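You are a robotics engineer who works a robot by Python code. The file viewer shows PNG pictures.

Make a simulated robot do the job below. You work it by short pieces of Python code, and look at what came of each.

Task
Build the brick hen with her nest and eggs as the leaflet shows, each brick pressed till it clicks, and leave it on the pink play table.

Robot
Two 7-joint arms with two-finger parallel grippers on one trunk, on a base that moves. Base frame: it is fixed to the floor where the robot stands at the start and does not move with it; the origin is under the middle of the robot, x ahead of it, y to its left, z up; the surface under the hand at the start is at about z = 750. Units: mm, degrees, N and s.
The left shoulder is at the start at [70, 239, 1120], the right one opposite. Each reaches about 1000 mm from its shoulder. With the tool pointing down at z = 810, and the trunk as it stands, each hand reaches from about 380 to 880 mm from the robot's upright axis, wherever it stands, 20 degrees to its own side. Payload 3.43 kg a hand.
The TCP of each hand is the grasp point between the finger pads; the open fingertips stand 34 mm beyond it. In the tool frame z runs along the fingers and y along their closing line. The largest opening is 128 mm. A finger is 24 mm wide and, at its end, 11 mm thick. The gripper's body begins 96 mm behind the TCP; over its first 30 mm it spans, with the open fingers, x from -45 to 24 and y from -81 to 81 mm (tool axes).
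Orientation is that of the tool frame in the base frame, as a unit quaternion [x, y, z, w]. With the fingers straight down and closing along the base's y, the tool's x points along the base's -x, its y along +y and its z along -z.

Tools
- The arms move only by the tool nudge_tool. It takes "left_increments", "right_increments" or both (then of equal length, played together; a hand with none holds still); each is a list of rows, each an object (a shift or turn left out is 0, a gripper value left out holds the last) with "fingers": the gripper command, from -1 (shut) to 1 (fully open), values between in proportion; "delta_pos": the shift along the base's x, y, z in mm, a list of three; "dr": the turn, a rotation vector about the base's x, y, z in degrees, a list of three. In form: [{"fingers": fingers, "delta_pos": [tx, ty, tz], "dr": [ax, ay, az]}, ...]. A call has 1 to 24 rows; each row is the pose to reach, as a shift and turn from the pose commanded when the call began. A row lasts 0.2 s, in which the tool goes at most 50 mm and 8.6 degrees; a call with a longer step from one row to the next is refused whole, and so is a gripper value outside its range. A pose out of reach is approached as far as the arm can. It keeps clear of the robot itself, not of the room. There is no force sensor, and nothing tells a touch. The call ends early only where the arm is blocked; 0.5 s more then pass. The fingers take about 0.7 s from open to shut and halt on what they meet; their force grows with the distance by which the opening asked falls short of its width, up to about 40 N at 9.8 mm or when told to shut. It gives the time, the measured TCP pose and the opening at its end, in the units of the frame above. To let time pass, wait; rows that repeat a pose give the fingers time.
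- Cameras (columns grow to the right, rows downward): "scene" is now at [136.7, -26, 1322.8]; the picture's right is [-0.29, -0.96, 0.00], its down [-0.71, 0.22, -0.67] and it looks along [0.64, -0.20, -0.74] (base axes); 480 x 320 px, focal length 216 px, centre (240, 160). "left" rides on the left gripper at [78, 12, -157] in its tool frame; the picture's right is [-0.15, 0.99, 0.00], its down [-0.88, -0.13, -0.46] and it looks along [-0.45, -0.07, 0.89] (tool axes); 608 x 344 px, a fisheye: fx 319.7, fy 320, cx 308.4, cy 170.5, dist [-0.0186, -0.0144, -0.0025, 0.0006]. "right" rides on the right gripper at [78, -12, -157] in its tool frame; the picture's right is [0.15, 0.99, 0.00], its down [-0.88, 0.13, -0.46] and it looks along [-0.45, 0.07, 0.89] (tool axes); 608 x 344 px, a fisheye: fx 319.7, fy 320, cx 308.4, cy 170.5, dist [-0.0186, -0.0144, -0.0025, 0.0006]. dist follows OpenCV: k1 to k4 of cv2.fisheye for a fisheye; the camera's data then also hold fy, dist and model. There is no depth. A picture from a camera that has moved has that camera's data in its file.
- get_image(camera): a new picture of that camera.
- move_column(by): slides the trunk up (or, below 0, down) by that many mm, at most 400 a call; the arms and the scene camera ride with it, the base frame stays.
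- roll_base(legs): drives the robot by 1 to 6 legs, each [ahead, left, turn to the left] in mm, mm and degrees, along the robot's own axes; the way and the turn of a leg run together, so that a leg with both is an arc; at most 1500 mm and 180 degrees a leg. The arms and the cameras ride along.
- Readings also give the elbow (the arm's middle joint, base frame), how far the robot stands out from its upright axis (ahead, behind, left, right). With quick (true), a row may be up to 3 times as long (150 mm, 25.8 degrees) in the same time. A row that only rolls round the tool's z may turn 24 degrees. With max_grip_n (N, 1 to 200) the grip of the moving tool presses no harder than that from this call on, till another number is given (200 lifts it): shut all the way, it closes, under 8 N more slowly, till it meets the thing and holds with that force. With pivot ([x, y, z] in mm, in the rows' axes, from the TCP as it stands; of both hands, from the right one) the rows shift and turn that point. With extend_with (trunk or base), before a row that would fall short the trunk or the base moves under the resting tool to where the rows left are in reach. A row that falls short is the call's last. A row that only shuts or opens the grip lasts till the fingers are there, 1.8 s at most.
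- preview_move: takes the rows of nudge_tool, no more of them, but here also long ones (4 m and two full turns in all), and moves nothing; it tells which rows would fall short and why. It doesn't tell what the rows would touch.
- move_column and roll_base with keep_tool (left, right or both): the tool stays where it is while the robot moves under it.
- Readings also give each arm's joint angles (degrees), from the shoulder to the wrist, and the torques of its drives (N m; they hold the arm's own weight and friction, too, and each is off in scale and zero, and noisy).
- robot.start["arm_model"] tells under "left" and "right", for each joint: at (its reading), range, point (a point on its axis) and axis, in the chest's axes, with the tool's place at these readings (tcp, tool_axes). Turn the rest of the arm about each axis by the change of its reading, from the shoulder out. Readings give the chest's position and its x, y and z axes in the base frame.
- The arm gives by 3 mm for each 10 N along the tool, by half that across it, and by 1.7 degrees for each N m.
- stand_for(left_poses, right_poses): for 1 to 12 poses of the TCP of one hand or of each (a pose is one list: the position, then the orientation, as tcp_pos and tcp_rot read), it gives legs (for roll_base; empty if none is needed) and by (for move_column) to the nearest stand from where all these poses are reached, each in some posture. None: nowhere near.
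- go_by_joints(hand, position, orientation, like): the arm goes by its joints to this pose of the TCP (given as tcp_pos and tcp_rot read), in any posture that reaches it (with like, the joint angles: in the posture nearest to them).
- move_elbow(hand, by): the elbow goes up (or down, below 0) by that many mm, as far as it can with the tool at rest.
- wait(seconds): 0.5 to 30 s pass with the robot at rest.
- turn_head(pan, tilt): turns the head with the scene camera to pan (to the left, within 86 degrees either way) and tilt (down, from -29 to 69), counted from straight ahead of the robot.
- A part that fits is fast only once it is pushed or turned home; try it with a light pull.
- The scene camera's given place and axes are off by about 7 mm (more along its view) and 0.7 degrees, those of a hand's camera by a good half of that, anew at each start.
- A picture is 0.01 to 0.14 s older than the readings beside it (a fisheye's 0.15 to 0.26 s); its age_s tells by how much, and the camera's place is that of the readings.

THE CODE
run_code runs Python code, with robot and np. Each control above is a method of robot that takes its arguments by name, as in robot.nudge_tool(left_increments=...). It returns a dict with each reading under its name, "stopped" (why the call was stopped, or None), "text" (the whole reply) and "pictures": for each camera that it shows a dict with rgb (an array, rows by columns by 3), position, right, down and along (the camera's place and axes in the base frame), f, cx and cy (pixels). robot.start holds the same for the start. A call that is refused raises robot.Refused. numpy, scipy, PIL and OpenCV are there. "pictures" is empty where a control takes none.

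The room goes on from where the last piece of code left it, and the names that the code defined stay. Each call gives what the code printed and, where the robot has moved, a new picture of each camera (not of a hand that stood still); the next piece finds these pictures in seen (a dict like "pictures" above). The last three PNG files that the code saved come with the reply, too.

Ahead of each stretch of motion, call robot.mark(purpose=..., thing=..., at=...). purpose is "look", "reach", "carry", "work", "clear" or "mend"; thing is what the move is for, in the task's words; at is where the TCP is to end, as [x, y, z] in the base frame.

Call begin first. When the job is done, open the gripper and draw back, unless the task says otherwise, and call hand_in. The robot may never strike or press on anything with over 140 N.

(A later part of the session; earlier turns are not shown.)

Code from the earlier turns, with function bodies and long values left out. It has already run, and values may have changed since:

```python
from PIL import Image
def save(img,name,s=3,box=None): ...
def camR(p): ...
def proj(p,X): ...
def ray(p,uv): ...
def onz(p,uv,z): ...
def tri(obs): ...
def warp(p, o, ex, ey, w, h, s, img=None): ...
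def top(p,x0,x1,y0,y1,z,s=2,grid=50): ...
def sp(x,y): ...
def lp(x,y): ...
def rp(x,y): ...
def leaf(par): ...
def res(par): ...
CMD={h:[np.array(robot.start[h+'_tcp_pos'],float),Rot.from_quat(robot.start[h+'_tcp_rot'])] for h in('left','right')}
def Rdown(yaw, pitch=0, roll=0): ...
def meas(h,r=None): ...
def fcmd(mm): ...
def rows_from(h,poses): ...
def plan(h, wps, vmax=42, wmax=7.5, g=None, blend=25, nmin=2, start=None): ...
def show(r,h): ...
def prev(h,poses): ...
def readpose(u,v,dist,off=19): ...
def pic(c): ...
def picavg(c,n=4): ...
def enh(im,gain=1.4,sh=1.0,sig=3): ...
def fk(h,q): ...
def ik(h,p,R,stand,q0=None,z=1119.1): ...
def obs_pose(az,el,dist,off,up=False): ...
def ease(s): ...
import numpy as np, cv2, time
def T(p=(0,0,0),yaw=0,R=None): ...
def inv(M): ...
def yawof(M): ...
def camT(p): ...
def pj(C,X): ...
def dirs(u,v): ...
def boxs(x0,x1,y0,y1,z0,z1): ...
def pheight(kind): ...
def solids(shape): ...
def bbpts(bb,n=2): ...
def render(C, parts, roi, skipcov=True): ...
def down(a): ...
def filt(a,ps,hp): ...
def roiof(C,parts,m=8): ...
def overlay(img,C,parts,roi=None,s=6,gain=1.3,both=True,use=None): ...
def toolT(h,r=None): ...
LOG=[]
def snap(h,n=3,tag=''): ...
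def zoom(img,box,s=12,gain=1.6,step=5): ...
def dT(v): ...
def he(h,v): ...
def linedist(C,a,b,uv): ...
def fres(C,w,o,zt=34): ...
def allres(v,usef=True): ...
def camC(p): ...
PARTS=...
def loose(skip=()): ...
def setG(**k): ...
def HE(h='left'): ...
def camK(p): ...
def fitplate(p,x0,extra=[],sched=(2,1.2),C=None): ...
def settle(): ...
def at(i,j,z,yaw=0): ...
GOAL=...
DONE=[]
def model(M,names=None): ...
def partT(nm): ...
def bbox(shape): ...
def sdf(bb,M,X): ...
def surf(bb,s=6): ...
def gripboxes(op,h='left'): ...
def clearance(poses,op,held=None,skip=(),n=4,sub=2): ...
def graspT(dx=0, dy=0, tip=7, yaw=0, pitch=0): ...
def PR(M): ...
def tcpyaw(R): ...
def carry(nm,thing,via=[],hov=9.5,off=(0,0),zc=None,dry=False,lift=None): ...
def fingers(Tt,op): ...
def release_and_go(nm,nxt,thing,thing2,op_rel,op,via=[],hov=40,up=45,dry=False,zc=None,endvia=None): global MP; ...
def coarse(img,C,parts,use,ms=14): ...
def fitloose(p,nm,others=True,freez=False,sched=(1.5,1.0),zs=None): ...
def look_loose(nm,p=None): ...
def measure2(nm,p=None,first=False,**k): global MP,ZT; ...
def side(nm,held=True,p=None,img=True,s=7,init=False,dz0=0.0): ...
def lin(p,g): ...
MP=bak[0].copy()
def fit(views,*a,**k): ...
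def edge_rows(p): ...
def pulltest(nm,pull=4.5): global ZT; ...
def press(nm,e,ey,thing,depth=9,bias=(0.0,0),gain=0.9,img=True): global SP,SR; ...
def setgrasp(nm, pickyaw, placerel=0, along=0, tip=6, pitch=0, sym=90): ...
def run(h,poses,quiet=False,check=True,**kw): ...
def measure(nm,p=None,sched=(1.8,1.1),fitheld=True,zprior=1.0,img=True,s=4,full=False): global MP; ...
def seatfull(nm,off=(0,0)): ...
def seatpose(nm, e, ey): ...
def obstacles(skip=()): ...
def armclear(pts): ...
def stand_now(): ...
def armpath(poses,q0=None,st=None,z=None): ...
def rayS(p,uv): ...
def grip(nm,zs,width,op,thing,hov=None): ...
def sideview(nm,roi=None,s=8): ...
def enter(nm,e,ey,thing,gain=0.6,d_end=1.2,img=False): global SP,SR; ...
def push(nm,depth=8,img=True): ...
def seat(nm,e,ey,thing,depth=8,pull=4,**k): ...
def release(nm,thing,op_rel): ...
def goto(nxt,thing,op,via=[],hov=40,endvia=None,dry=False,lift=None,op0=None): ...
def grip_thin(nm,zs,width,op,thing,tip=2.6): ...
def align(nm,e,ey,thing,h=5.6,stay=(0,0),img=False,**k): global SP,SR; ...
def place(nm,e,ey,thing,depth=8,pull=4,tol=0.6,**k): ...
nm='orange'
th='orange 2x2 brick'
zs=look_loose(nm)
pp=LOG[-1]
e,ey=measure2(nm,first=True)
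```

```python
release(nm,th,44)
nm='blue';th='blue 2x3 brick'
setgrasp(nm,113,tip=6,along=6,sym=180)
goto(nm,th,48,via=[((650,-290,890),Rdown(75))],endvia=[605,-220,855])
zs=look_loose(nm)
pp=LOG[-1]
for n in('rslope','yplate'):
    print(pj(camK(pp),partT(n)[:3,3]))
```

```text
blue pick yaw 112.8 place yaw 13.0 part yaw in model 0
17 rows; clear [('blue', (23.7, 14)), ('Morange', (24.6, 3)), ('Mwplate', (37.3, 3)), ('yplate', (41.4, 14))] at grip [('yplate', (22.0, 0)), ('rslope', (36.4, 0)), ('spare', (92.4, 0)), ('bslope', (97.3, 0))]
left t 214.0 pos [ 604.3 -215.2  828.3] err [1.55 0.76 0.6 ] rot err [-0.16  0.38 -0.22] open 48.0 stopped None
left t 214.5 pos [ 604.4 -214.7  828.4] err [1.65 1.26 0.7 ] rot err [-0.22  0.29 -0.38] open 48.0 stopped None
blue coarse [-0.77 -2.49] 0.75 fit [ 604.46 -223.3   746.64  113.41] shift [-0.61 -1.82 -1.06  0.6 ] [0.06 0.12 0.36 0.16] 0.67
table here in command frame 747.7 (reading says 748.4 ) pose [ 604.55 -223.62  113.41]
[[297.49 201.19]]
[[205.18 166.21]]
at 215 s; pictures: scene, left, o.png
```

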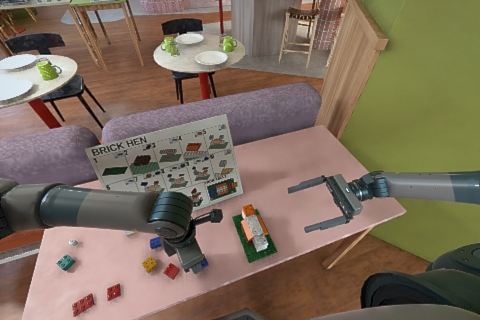

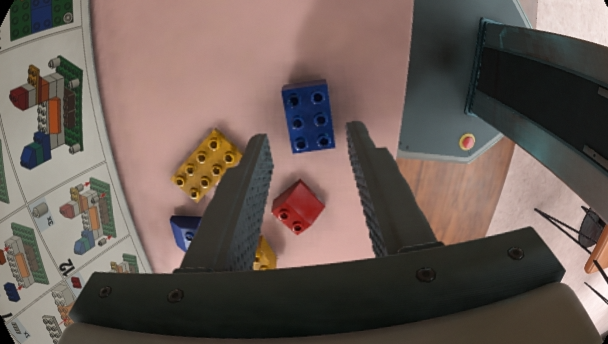

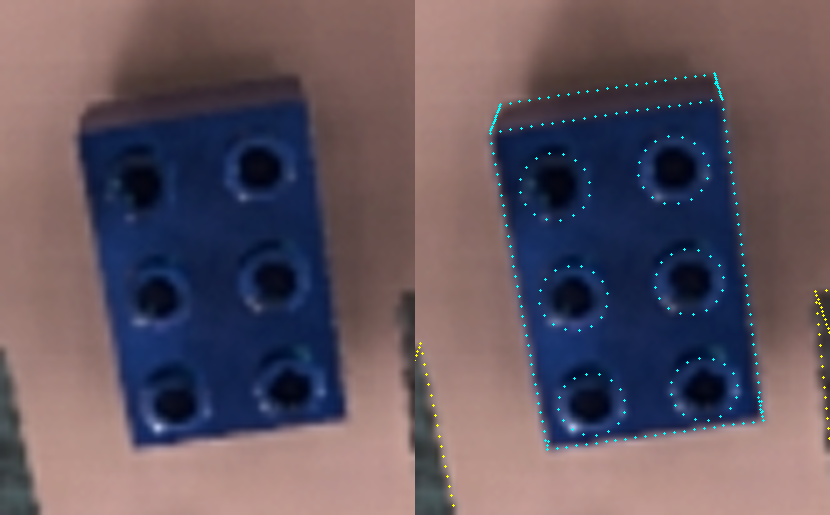

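```python
x,V=fitloose(pp,'rslope');PARTS['rslope'][1:4]=[x[0],x[1],x[3]]
grip(nm,zs,32,46,th)
p0=CMD['left'][0]
carry(nm,th,via=[((612,-300,885),Rdown(60))],hov=12.5,off=(-2,0),zc=892)
e,ey=measure2(nm,first=True)
```

```text
rslope coarse [-0.54 -1.17] 0.71 fit [ 592.45 -146.24  748.4  -123.95] shift [-0.82 -1.28  0.7  -0.88] [0.07 0.09 0.01 0.35] 0.67
left t 216.4 pos [ 605.1 -218.1  789.1] err [2.93 0.01 1.43] rot err [-0.    0.41  0.25] open 30.7 stopped None
19 rows; clear [('Mwplate', (11.8, 15)), ('MwA', (18.0, 15)), ('MslopeA', (18.1, 15)), ('MslopeB', (18.1, 15))]
left t 220.6 pos [ 627.2 -411.8  864.6] err [ 1.98 -0.21  0.4 ] rot err [-0.13  0.1   0.29] open 30.6 stopped None
coarse model [0. 0.] 0.78 held [ 0.68 -0.52] 0.64
model moved [ 0.15  0.2  -0.26 -0.23] expl 0.71 at [ 675.98 -399.63  747.74] 12.8
held moved [ 0.06  0.44 -0.31  0.48  0.  ] sd [0.08 0.06 0.21 0.13 0.01] expl 0.78; in tool [ 5.39 -0.22 40.31]
ERROR along,across,height [-1.54 -0.65 12.15] yaw 0.71 lean [0. 0.]
at 221 s; pictures: scene, left, o.png
```

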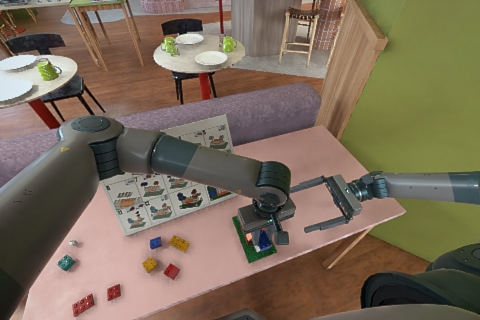

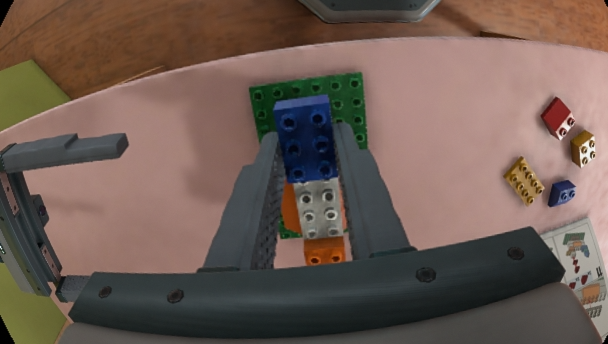

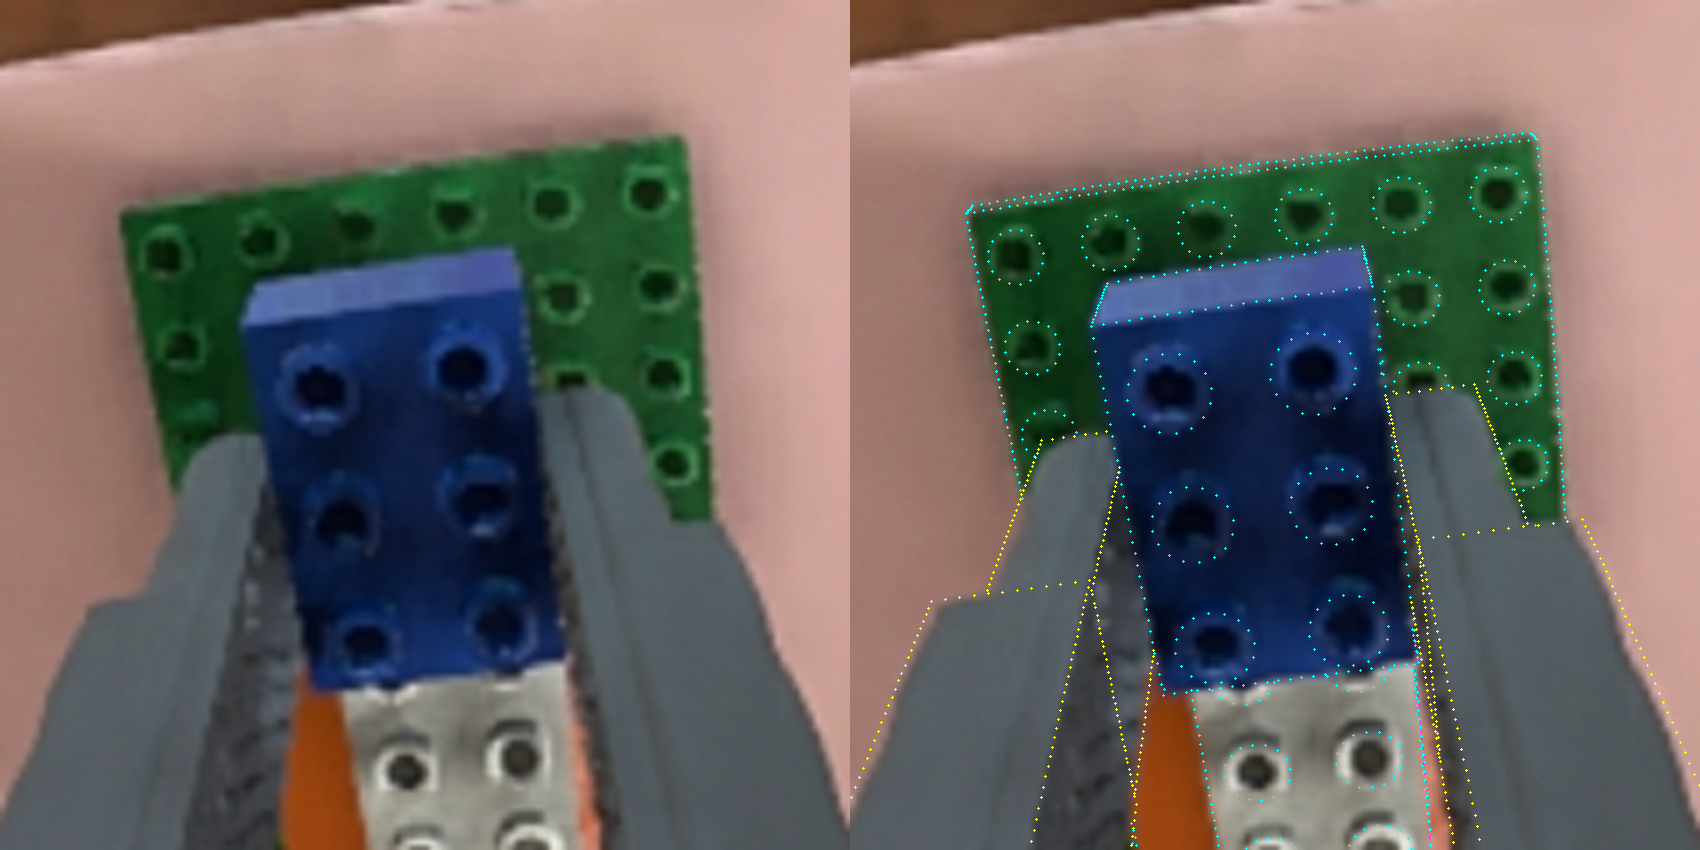

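```python
ok,_=place(nm,e,ey,th,depth=8,stay=(-0.25,0))
```

```text
left t 222.5 pos [ 629.5 -412.4  858.8] err [ 3.15 -1.67  0.95] rot err [ 0.44  0.16 -0.03] open 30.6 stopped None
model moved [-0.14  0.59 -0.11  0.75] expl 0.70 at [ 675.72 -399.09  747.24] 13.55
held moved [-0.    0.02  0.02  0.12  0.  ] sd [0.06 0.06 0.15 0.13 0.01] expl 0.77; in tool [ 5.4  -0.2  40.28]
ERROR along,across,height [-0.12  0.16  6.33] yaw -0.63 lean [ 0. -0.]
left t 223.9 pos [ 628.2 -412.5  855. ] err [ 1.77 -1.75  2.28] rot err [-0.03  0.23 -0.21] open 30.6 stopped None
model moved [-0.23  0.03 -0.27 -0.22] expl 0.71 at [ 675.49 -399.11  745.76] 13.33
held moved [ 0.01 -0.02  0.02 -0.    0.  ] sd [0.05 0.06 0.09 0.13 0.01] expl 0.72; in tool [ 5.38 -0.22 40.26]
ERROR along,across,height [ 0.19 -0.2   2.71] yaw 0.22 lean [ 0. -0.]
left t 225.2 pos [ 628.6 -411.9  851.2] err [ 2.17 -1.15  7.68] rot err [ 0.23  0.03 -0.21] open 30.6 stopped None
model moved [-0.09  0.   -1.    0.15] expl 0.70 at [ 675.4  -399.13  739.62] 13.48
held moved [-0.02  0.03  0.01  0.07  0.  ] sd [0.05 0.06 0.09 0.14 0.01] expl 0.70; in tool [ 5.4  -0.19 40.25]
ERROR along,across,height [ 0.27 -0.03 -0.34] yaw 0.13 lean [ 0. -0.]
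drop 3.05
PULL: plate edge rose by px [3.94 3.73]
model moved [ 0.07 -0.03  2.17 -0.  ] expl 0.73 at [ 675.47 -399.14  751.49] 13.48

ERROR along,across,height [ 0.2  -0.01 -0.22] yaw 0.14 lean [ 0. -0.]
HOLDS
at 227 s; pictures: scene, left, o.png
```

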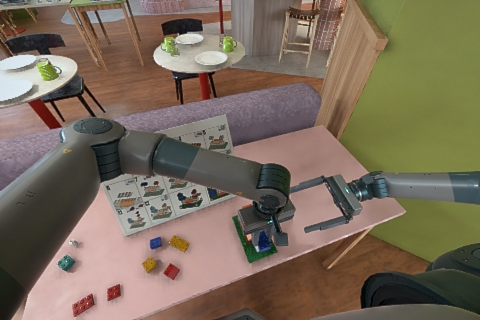

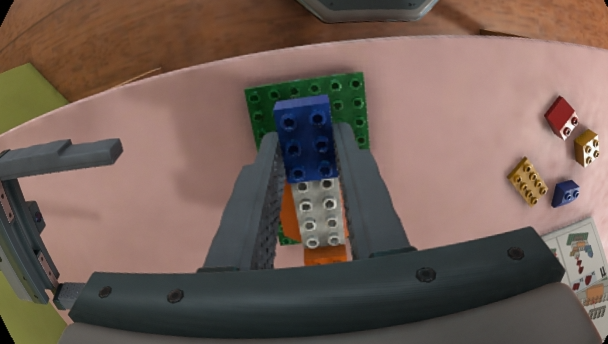

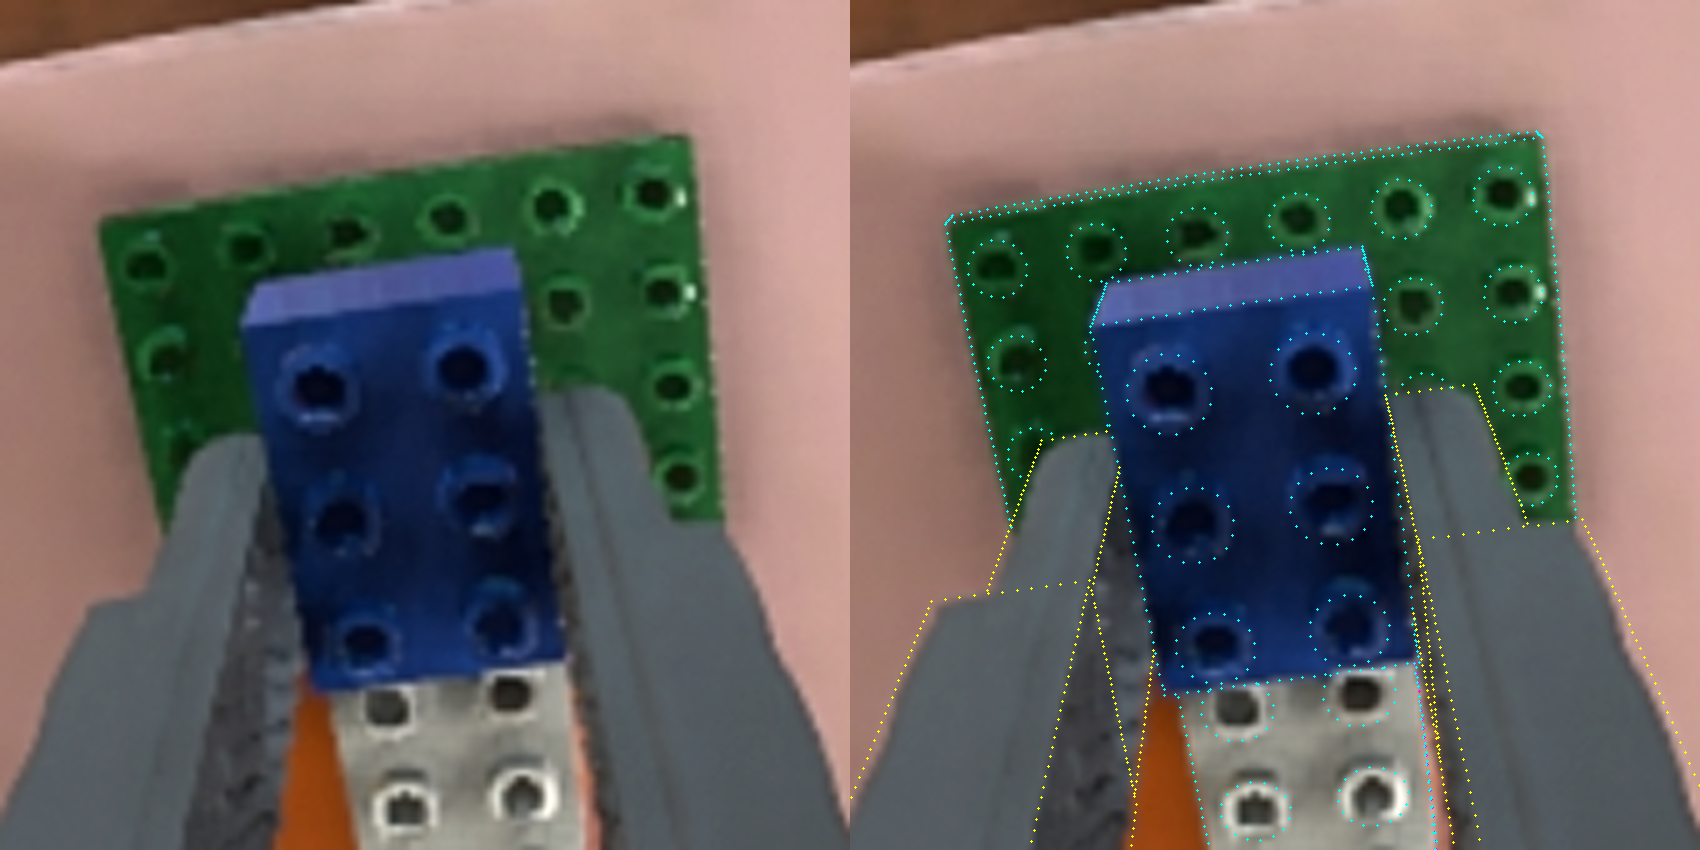

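```python
release(nm,th,44)
nm='red23';th='red 2x3 plate'
setgrasp(nm,117,tip=3,along=-6,sym=180)
goto(nm,th,46,via=[((625,-120,890),Rdown(68)),((600,30,865),Rdown(102))],endvia=[552,78,845])
zs=look_loose(nm)
pp=LOG[-1]
x,V=fitloose(pp,'red22');PARTS['red22'][1:4]=[x[0],x[1],x[3]]
```

```text
red23 pick yaw 116.8 place yaw 13.5 part yaw in model 0
17 rows; clear [('Mblue', (25.7, 0)), ('red23', (32.9, 14)), ('Mwplate', (38.7, 0)), ('MslopeB', (44.8, 1))] at grip [('red22', (38.4, 0)), ('teal', (87.8, 0)), ('spare', (145.2, 0)), ('egg1', (147.3, 0))]
left t 231.5 pos [549.4  76.  825.7] err [ 5.31 -3.77  1.  ] rot err [-0.14  0.22 -0.13] open 46.2 stopped None
left t 232.0 pos [549.3  76.2 825.8] err [ 5.21 -3.57  1.1 ] rot err [-0.08  0.32 -0.13] open 46.2 stopped None
red23 coarse [-1.47  2.  ] 0.65 fit [539.29  87.84 747.03 117.38] shift [-2.09  2.71 -0.67  0.59] [0.08 0.16 0.43 0.18] 0.66
table here in command frame 747.7 (reading says 748.0 ) pose [539.38  87.6  117.38]
red22 coarse [-1.56  2.43] 0.8 fit [560.09  14.33 748.    17.34] shift [-1.66  2.69  0.3   0.73] [0.05 0.05 0.01 0.24] 0.77
at 232 s; pictures: scene, left, o.png
```

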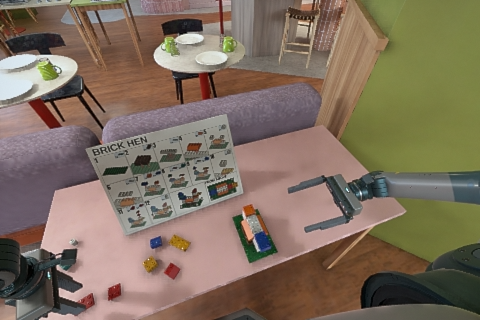

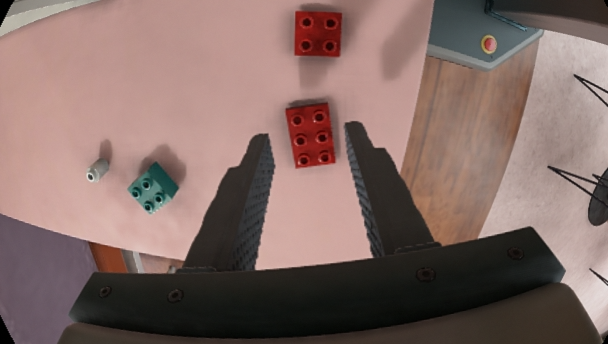

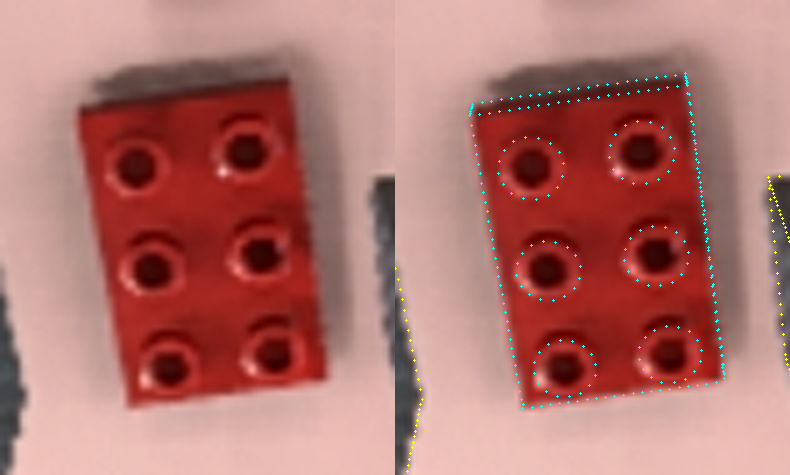

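```python
grip_thin(nm,zs,32,45,th,tip=2.8)
p0=CMD['left'][0]
carry(nm,th,via=[((615,10,870),Rdown(95)),((660,-180,900),Rdown(55))],hov=10,zc=908,lift=p0+[4,-3,48])
e,ey=measure2(nm,first=True)
```

```text
left t 234.9 pos [544.7  78.9 785.9] err [ 2.56 -3.37  1.44] rot err [-0.08  0.31 -0.05] open 45.0 stopped None
red23 coarse [ 1.28 -1.73] 0.6 fit [540.59  86.34 746.92 117.55] shift [ 1.21 -1.26 -0.78  0.17] [0.08 0.18 0.43 0.2 ] 0.5
fingertips above the table 3.54; part in tool [-4.33 -0.5  37.54] wanted [-6.  0. 37.]
left t 235.5 pos [544.6  78.9 786.3] err [ 2.46 -3.37  1.84] rot err [-0.23  0.28 -0.05] open 30.8 stopped None
19 rows; clear [('Morange', (15.5, 15)), ('Mwplate', (28.3, 15)), ('MslopeB', (34.7, 15)), ('MwB', (34.7, 15))]
left t 240.6 pos [ 726.  -386.9  878.1] err [1.91 0.59 0.2 ] rot err [-0.21 -0.14 -0.04] open 30.8 stopped None
coarse model [-0.63 -2.61] 0.79 held [0.68 0.07] 0.52
model moved [ 0.3   0.66  0.06 -0.23] expl 0.77 at [ 674.97 -401.04  748.36] 13.25
held moved [-0.31  0.15 -0.04  0.85 -0.  ] sd [0.11 0.05 0.24 0.13 0.01] expl 0.79; in tool [-4.7  -0.09 37.59]
ERROR along,across,height [-0.38  1.85  8.76] yaw 1.08 lean [-0. -0.]
at 241 s; pictures: scene, left, o.png
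```

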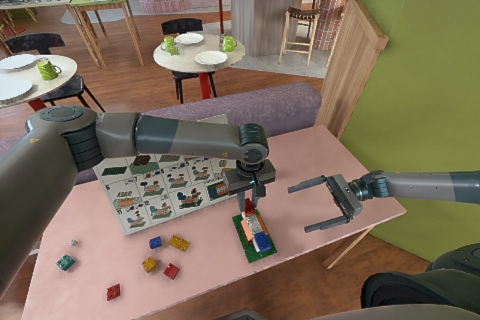

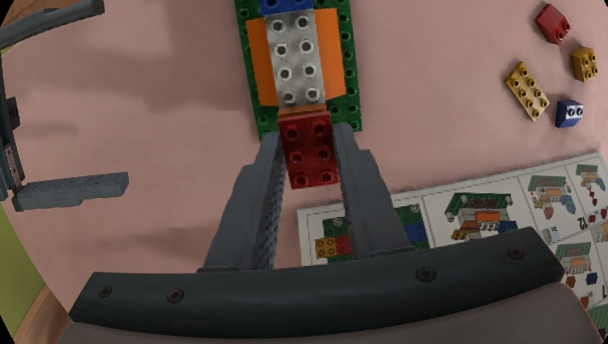

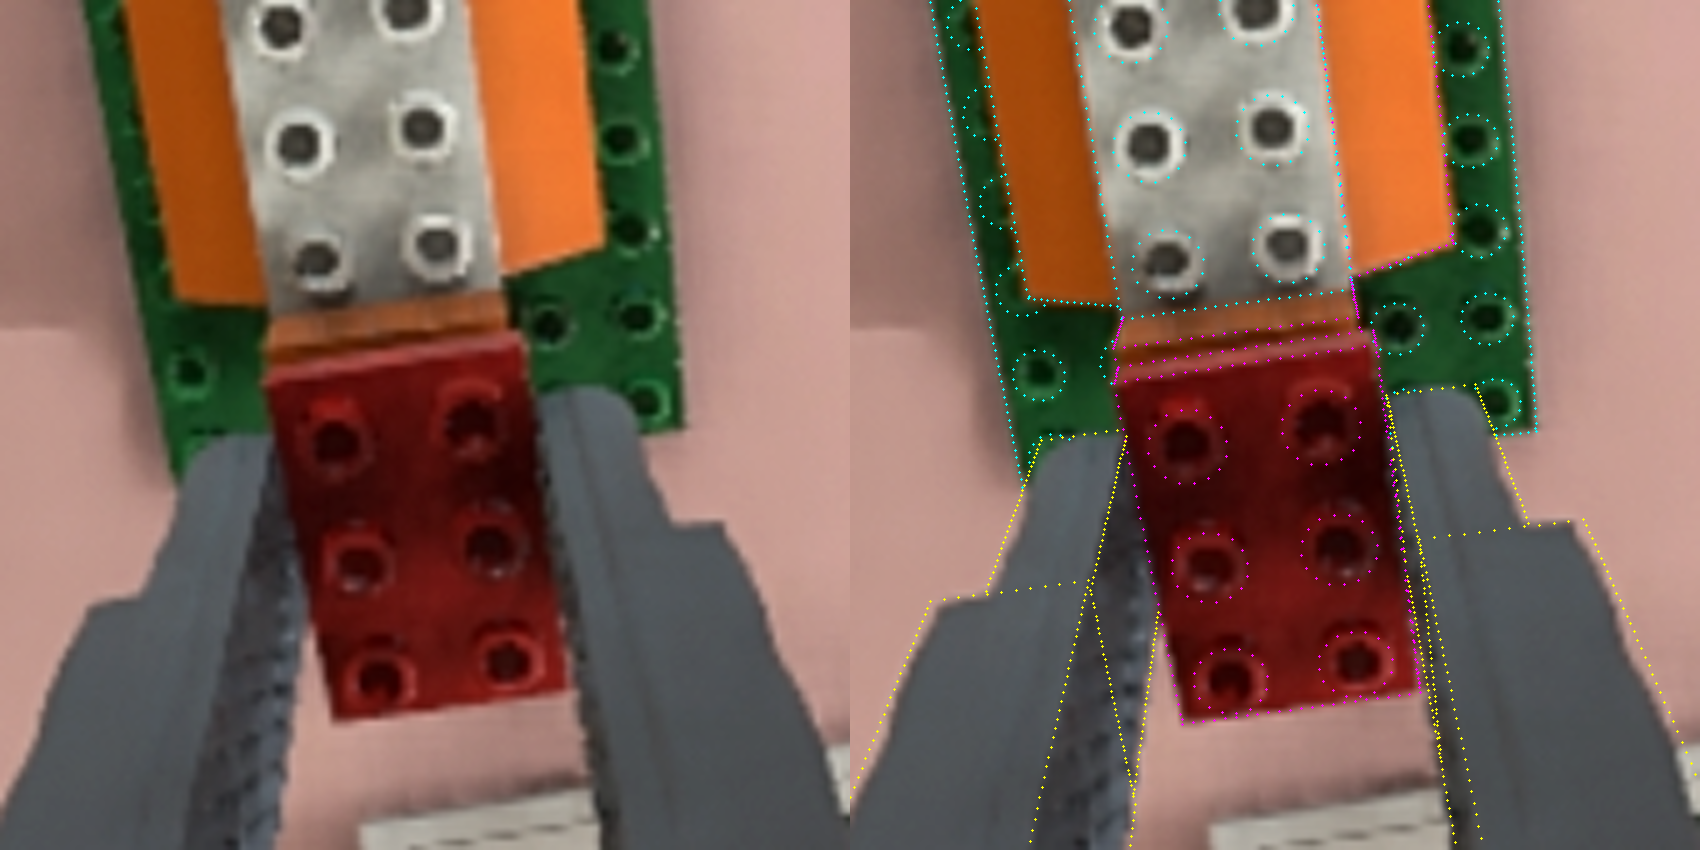

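```python
ok,_=place(nm,e,ey,th,depth=8)
```

```text
left t 242.6 pos [ 728.1 -388.6  876.2] err [3.23 0.52 1.26] rot err [-0.01  0.11  0.  ] open 30.8 stopped None
model moved [ 0.1   0.76  0.28 -0.06] expl 0.77 at [ 674.9  -400.28  747.32] 13.19
held moved [-0.02 -0.02  0.    0.29  0.  ] sd [0.08 0.06 0.16 0.14 0.01] expl 0.78; in tool [-4.68 -0.11 37.58]
ERROR along,across,height [-0.12 -0.72  6.84] yaw 0.35 lean [ 0. -0.]
left t 243.7 pos [ 728.2 -388.   874.9] err [3.38 0.37 1.  ] rot err [ 0.11  0.01 -0.23] open 30.8 stopped None
model moved [-0.19  0.24 -0.82  0.15] expl 0.76 at [ 674.65 -400.08  746.48] 13.34
held moved [-0.02 -0.02  0.06  0.06  0.  ] sd [0.07 0.06 0.15 0.13 0.01] expl 0.80; in tool [-4.66 -0.13 37.53]
ERROR along,across,height [ 0.17 -0.41  6.7 ] yaw -0.09 lean [ 0. -0.]
left t 245.2 pos [ 727.5 -388.7  872.1] err [ 2.83 -0.54  3.69] rot err [-0.01  0.11 -0.2 ] open 30.8 stopped None
model moved [-0.2  -0.2   0.98  0.18] expl 0.78 at [ 674.5  -400.32  745.58] 13.52
held moved [-0.01  0.02 -0.    0.01  0.  ] sd [0.06 0.05 0.09 0.13 0.01] expl 0.79; in tool [-4.65 -0.11 37.53]
ERROR along,across,height [ 0.26 -0.12  2.09] yaw -0.17 lean [ 0. -0.]
left t 246.5 pos [ 727.1 -388.5  867.9] err [ 2.43 -0.34  8.69] rot err [-0.    0.   -0.07] open 30.8 stopped None
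model moved [-0.09  0.06 -0.07 -0.06] expl 0.77 at [ 674.4  -400.29  739.54] 13.46
held moved [-0.02 -0.04  0.02  0.08  0.  ] sd [0.06 0.06 0.09 0.14 0.01] expl 0.78; in tool [-4.62 -0.16 37.51]
ERROR along,across,height [ 0.33 -0.17 -1.04] yaw -0.03 lean [ 0. -0.]
drop 3.13
PULL: plate edge rose by px [2.68 2.9 ]
model moved [-0.02  0.03  2.16 -0.07] expl 0.78 at [ 674.37 -400.26  751.46] 13.39

ERROR along,across,height [ 0.35 -0.13 -0.97] yaw 0.03 lean [ 0. -0.]
HOLDS
at 248 s; pictures: scene, left, o.png
```

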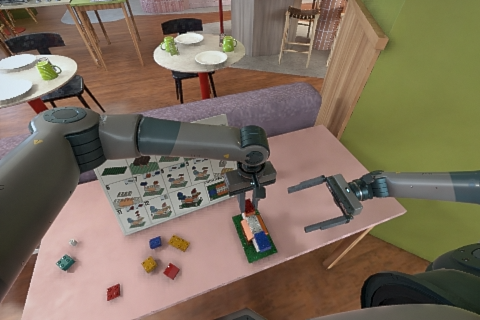

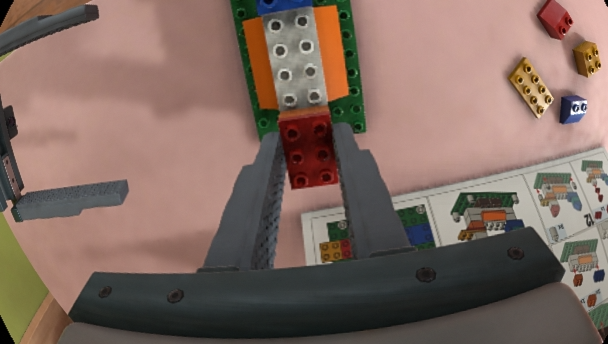

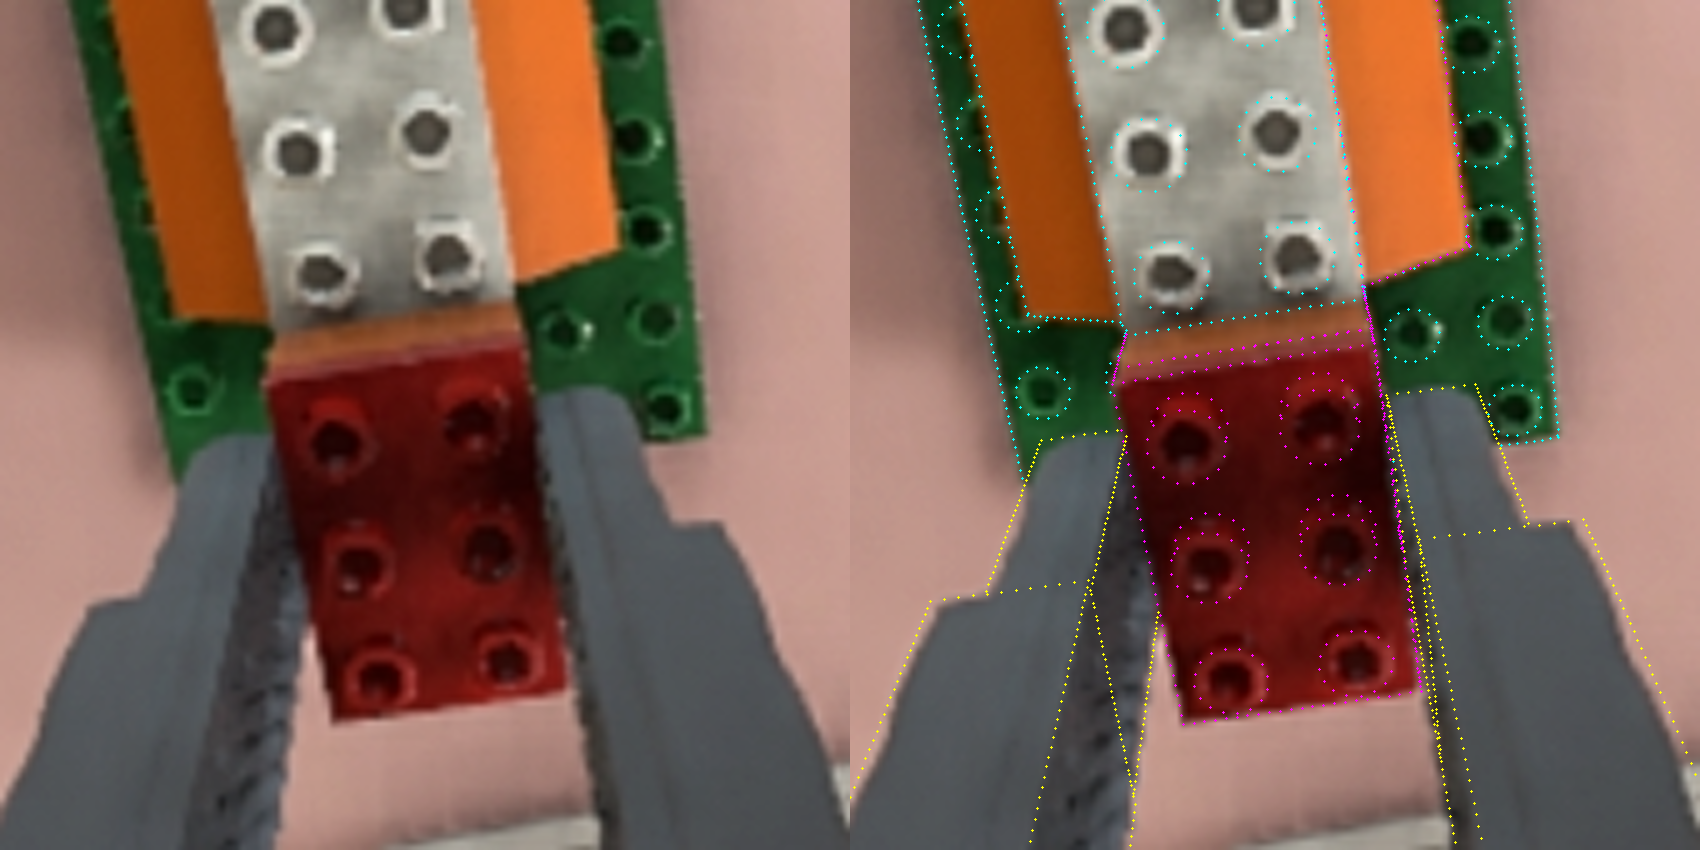

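```python
release(nm,th,44)
nm='teal';th='teal 2x2 brick'
setgrasp(nm,53,tip=6,along=2)
goto(nm,th,48,via=[((650,-80,895),Rdown(35))])
zs=look_loose(nm)
```

```text
teal pick yaw 52.7 place yaw 13.4 part yaw in model 0
17 rows; clear [('teal', (23.7, 14)), ('egg1', (27.7, 14)), ('Mred23', (33.6, 0)), ('Morange', (39.9, 0))] at grip [('egg1', (16.4, 0)), ('leaflet', (96.9, 0)), ('stand', (133.0, 0)), ('red22', (150.2, 0))]
left t 253.1 pos [661.7 171.7 828.9] err [4.39 0.12 1.2 ] rot err [ 0.05  0.15 -0.02] open 47.7 stopped None
left t 253.6 pos [661.9 171.9 829. ] err [4.59 0.32 1.3 ] rot err [ 0.05  0.15 -0.02] open 47.7 stopped None
teal coarse [-1.09 -2.08] 0.76 fit [655.68 168.21 746.75  52.89] shift [-0.42 -1.78 -0.95  0.15] [0.13 0.13 0.49 0.25] 0.72
table here in command frame 747.4 (reading says 747.8 ) pose [655.52 168.05  52.89]
at 254 s; pictures: scene, left, o.png
```

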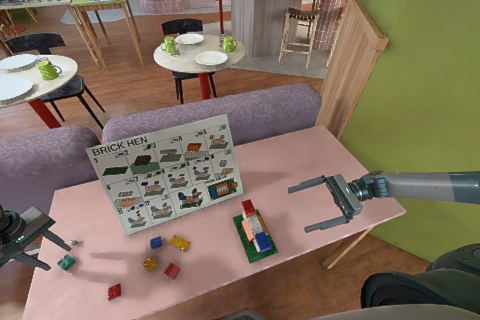

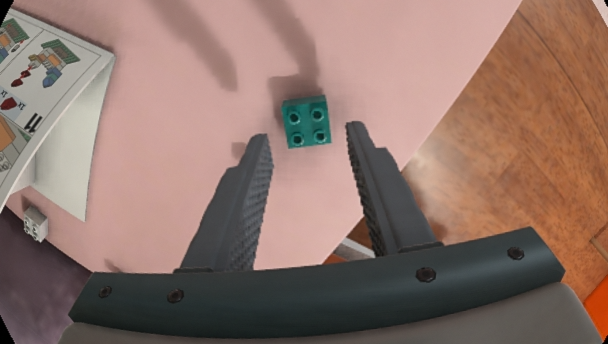

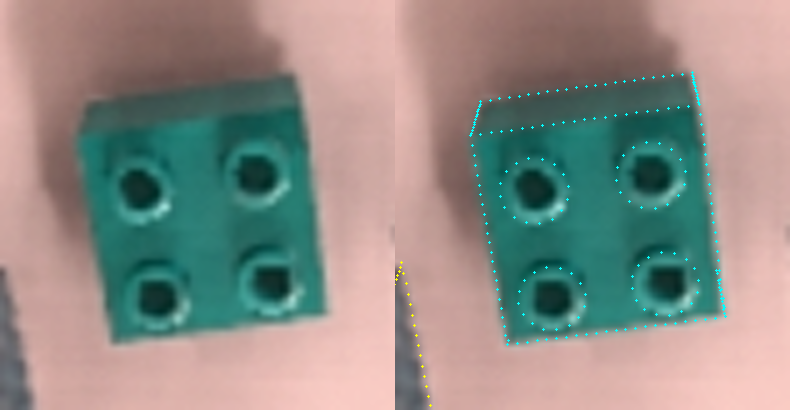

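```python
grip(nm,zs,32,45,th)
carry(nm,th,via=[((640,-80,895),Rdown(35))],hov=10,zc=912)
e,ey=measure2(nm,first=True)
```

```text
left t 256.1 pos [658.8 170.3 787.9] err [2.07 0.66 0.48] rot err [ 0.    0.26 -0.06] open 31.0 stopped None
20 rows; clear [('Mblue', (15.5, 16)), ('Mwplate', (32.7, 16)), ('MwA', (34.7, 16)), ('MslopeB', (38.3, 16))]
left t 260.9 pos [ 616.4 -414.1  881.9] err [2.34 0.52 1.  ] rot err [0.33 0.15 0.27] open 31.0 stopped None
coarse model [ 0.09 -0.97] 0.77 held [0.64 0.06] 0.66
model moved [ 0.39 -0.13  0.09 -0.07] expl 0.68 at [ 674.88 -401.26  747.29] 13.32
held moved [ 0.66 -0.11 -0.94  0.34 -0.  ] sd [0.12 0.06 0.32 0.14 0.01] expl 0.77; in tool [ 0.71 -0.19 40.94]
ERROR along,across,height [1.03 0.82 9.47] yaw 0.41 lean [-0. -0.]
at 261 s; pictures: scene, left, o.png
```

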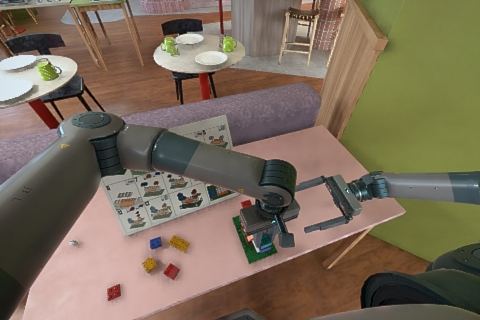

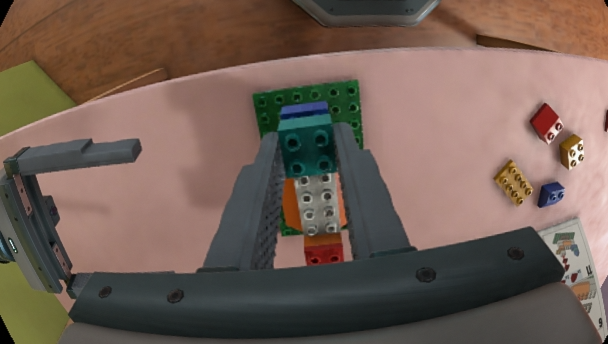

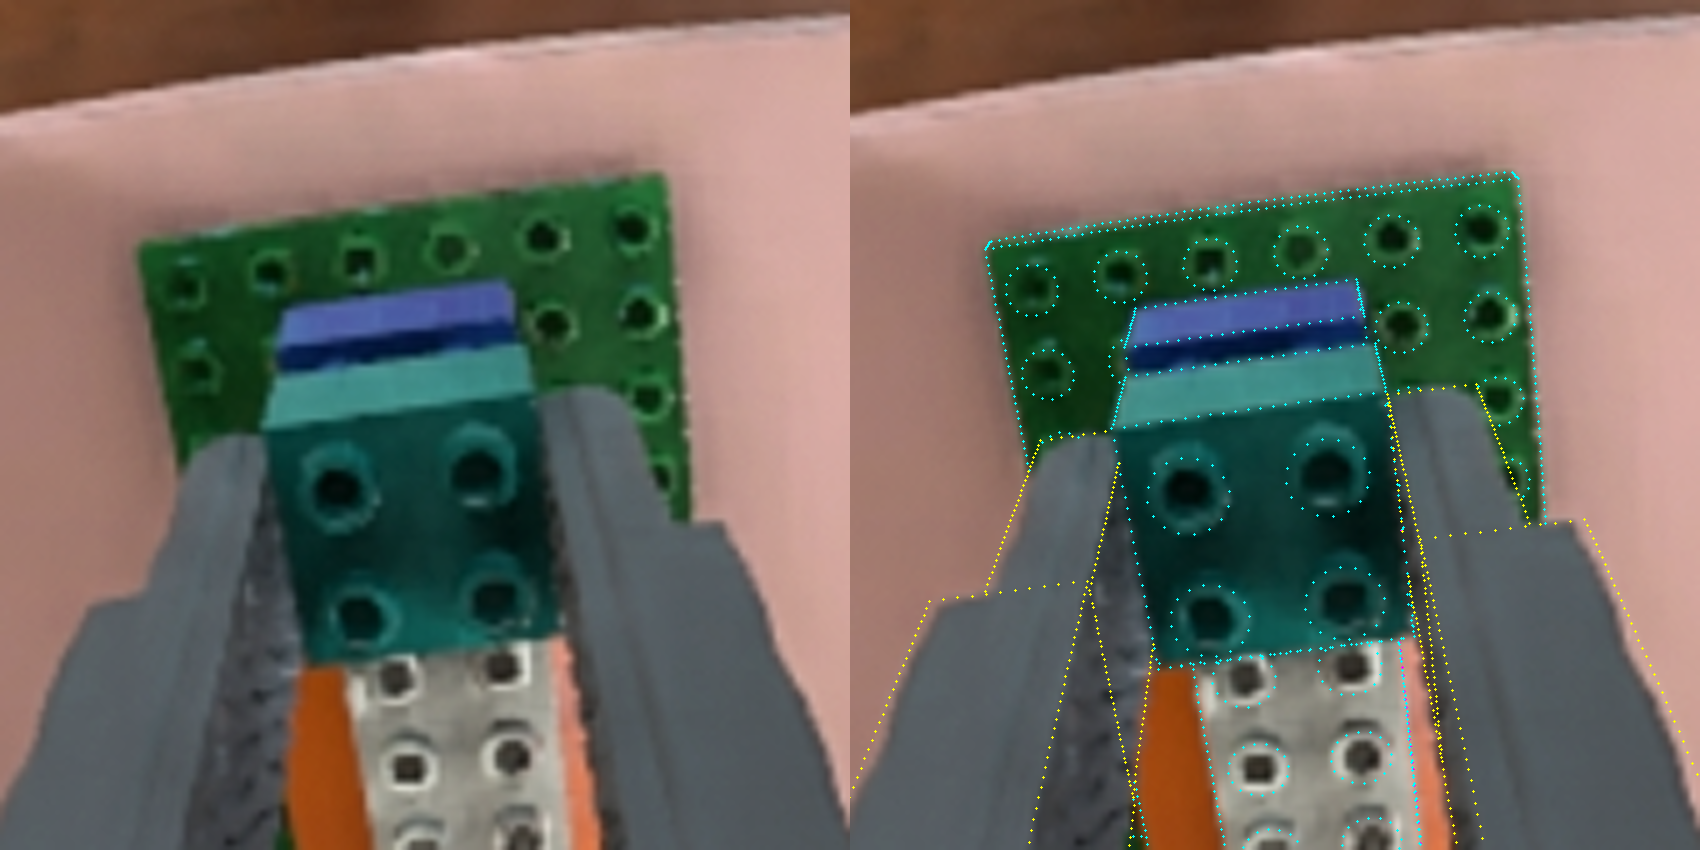

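```python
ok,_=place(nm,e,ey,th,depth=6.5,stay=(0.2,0),pull=3.5)
```

```text
left t 262.9 pos [ 615.7 -413.6  878.7] err [2.26 2.01 1.47] rot err [0.21 0.14 0.23] open 31.0 stopped None
model moved [-0.22 -0.77  0.37  0.12] expl 0.69 at [ 674.84 -402.07  747.2 ] 13.44
held moved [-0.   -0.01 -0.04  0.19 -0.  ] sd [0.07 0.06 0.18 0.14 0.01] expl 0.84; in tool [ 0.71 -0.2  40.98]
ERROR along,across,height [0.42 0.9  5.85] yaw 0.07 lean [-0.  0.]
left t 264.2 pos [ 615.7 -416.5  877.3] err [2.26 0.04 0.57] rot err [0.21 0.14 0.3 ] open 31.0 stopped None
model moved [ 0.14  0.72 -0.08 -0.06] expl 0.66 at [ 674.82 -401.34  747.65] 13.38
held moved [ 0.01  0.06  0.02 -0.02 -0.  ] sd [0.07 0.06 0.17 0.14 0.01] expl 0.85; in tool [ 0.7  -0.14 40.96]
ERROR along,across,height [ 0.06 -0.72  4.92] yaw 0.04 lean [-0.  0.]
left t 265.2 pos [ 614.5 -414.7  876.6] err [ 1.1   1.11 -0.51] rot err [0.22 0.14 0.34] open 31.0 stopped None
model moved [ 0.63  0.07 -0.78 -0.01] expl 0.71 at [ 675.41 -401.12  748.03] 13.37
held moved [ 0.03 -0.03 -0.01  0.03 -0.  ] sd [0.08 0.06 0.18 0.15 0.01] expl 0.80; in tool [ 0.67 -0.18 40.97]
ERROR along,across,height [-0.4  -0.13  4.91] yaw 0.05 lean [-0.  0.]
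left t 266.5 pos [ 615.  -415.7  875.3] err [ 1.38 -0.02  1.89] rot err [0.33 0.15 0.27] open 31.0 stopped None
model moved [-0.53 -0.17  0.44  0.03] expl 0.71 at [ 674.94 -401.4   746.84] 13.4
held moved [-0.02 -0.03 -0.01  0.01 -0.  ] sd [0.05 0.06 0.1  0.13 0.01] expl 0.83; in tool [ 0.69 -0.2  40.99]
ERROR along,across,height [0.35 0.13 2.38] yaw -0.02 lean [-0.  0.]
left t 267.9 pos [ 615.8 -416.5  872.1] err [ 2.18 -0.82  6.39] rot err [0.33 0.15 0.39] open 31.0 stopped None
model moved [ 0.23  0.17  0.63 -0.03] expl 0.71 at [ 675.12 -401.19  742.54] 13.36
held moved [-0.08 -0.01  0.12 -0.02  0.  ] sd [0.04 0.06 0.08 0.13 0.01] expl 0.76; in tool [ 0.77 -0.21 40.86]
ERROR along,across,height [ 0.04 -0.09 -0.89] yaw -0.00 lean [ 0. -0.]
drop 3.27
PULL: plate edge rose by px [4.21 3.72]
model moved [-0.15 -0.02  1.94 -0.06] expl 0.67 at [ 674.98 -401.24  751.69] 13.3

ERROR along,across,height [ 0.19 -0.14 -0.05] yaw 0.06 lean [ 0. -0.]
CAME LOOSE
at 269 s; pictures: scene, left, o.png
```

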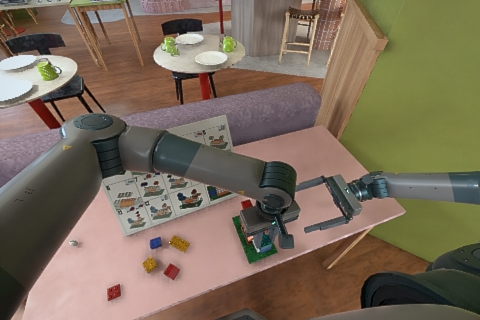

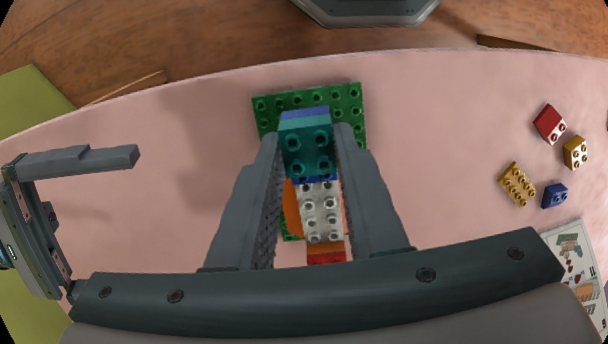

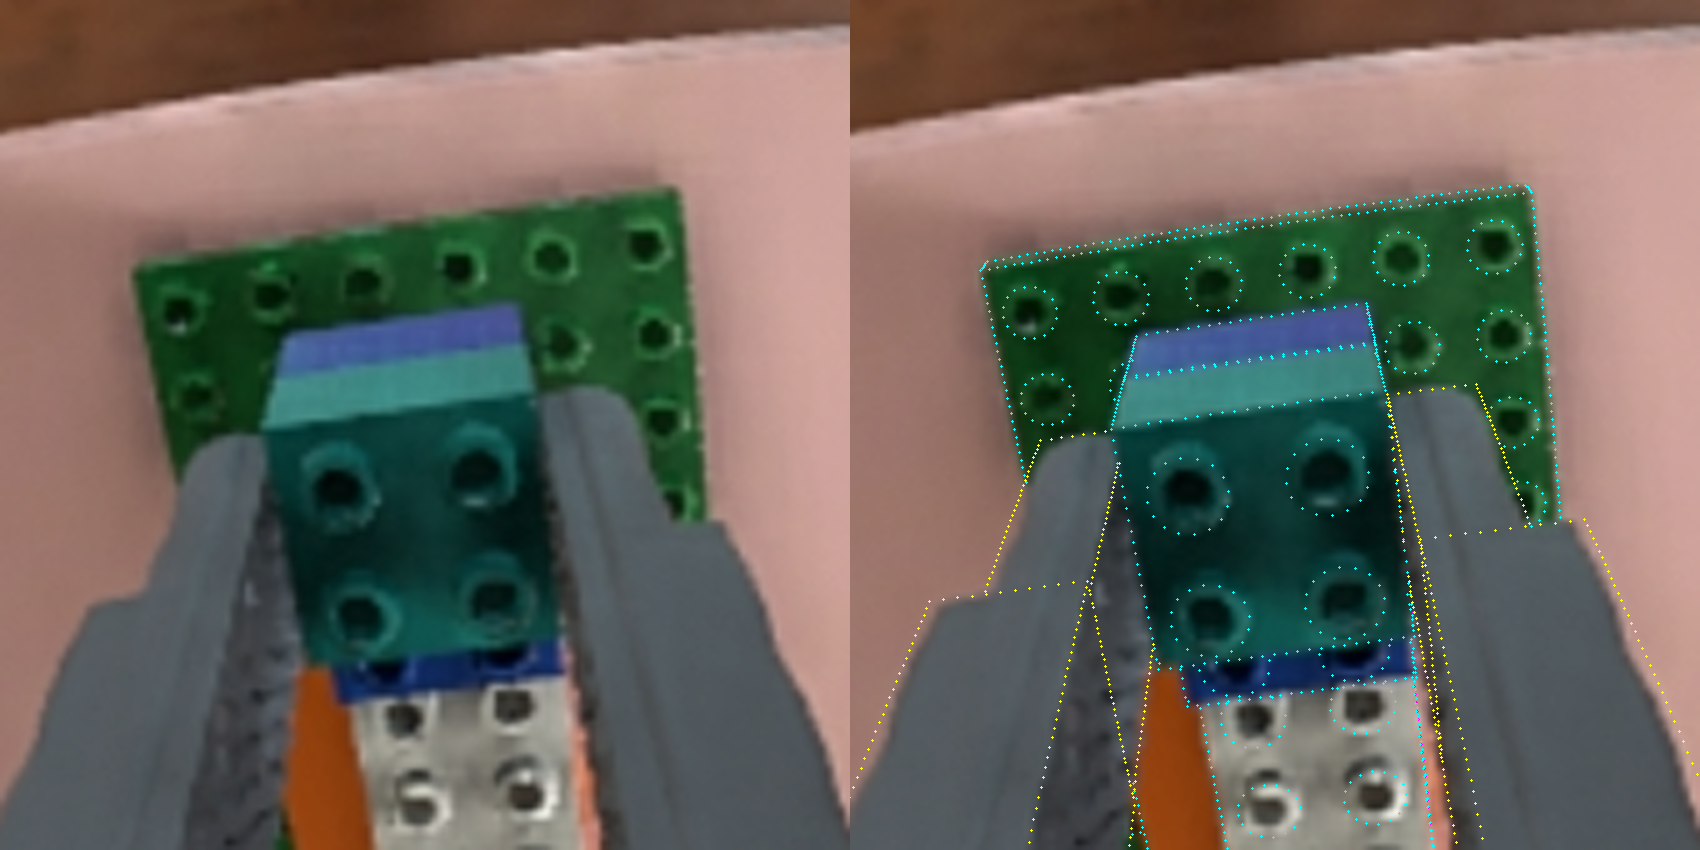

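```python
def fitfull(nm,p,M0):
    C=camK(p);fg=fingers(p['cmd'],p['op']+1.2);names=[n for n in DONE if n!=nm]+[nm];piv=T(GOAL[nm][:3,3])
    V=dict(img=p['rgb'],scene=lambda x:(C,model(M0@piv@dT(x)@inv(piv),names)+fg),use=list(range(len(names)+1)),fm=2)
    x,sd,info=fit([V],np.zeros(6),[.25,.25,.5,.2,.2,.2],iters=6,sched=(1.5,1));M=M0@piv@dT(x)@inv(piv)
    print('rigid model fit',x,sd,round(info[0]['expl'],3),'held in tool',(inv(p['cmd'])@M@GOAL[nm])[:3,3]);return M
pm=[p for p in LOG if p['tag']=='teal measure']
fitfull(nm,pm[-1],MP);fitfull(nm,pm[-2],T([675.12,-401.19,742.5],13.36))
pr=[p for p in LOG if p['h']=='right'][-2:]
Image.fromarray(np.concatenate([zoom(q['rgb'],(205,40,375,175),5,1.3,1000) for q in pr],1)).save('o.png')
```

```text
rigid model fit [-0.13  0.03  0.71 -0.1   0.37  0.01] [0.08 0.06 0.16 0.06 0.05 0.05] 0.689 held in tool [ 1.09 -0.05 40.1 ]
rigid model fit [-0.22  0.1   0.22 -0.12 -0.13 -0.04] [0.07 0.05 0.15 0.05 0.05 0.04] 0.718 held in tool [ 1.04 -0.03 39.79]
at 269 s; pictures: o.png
```

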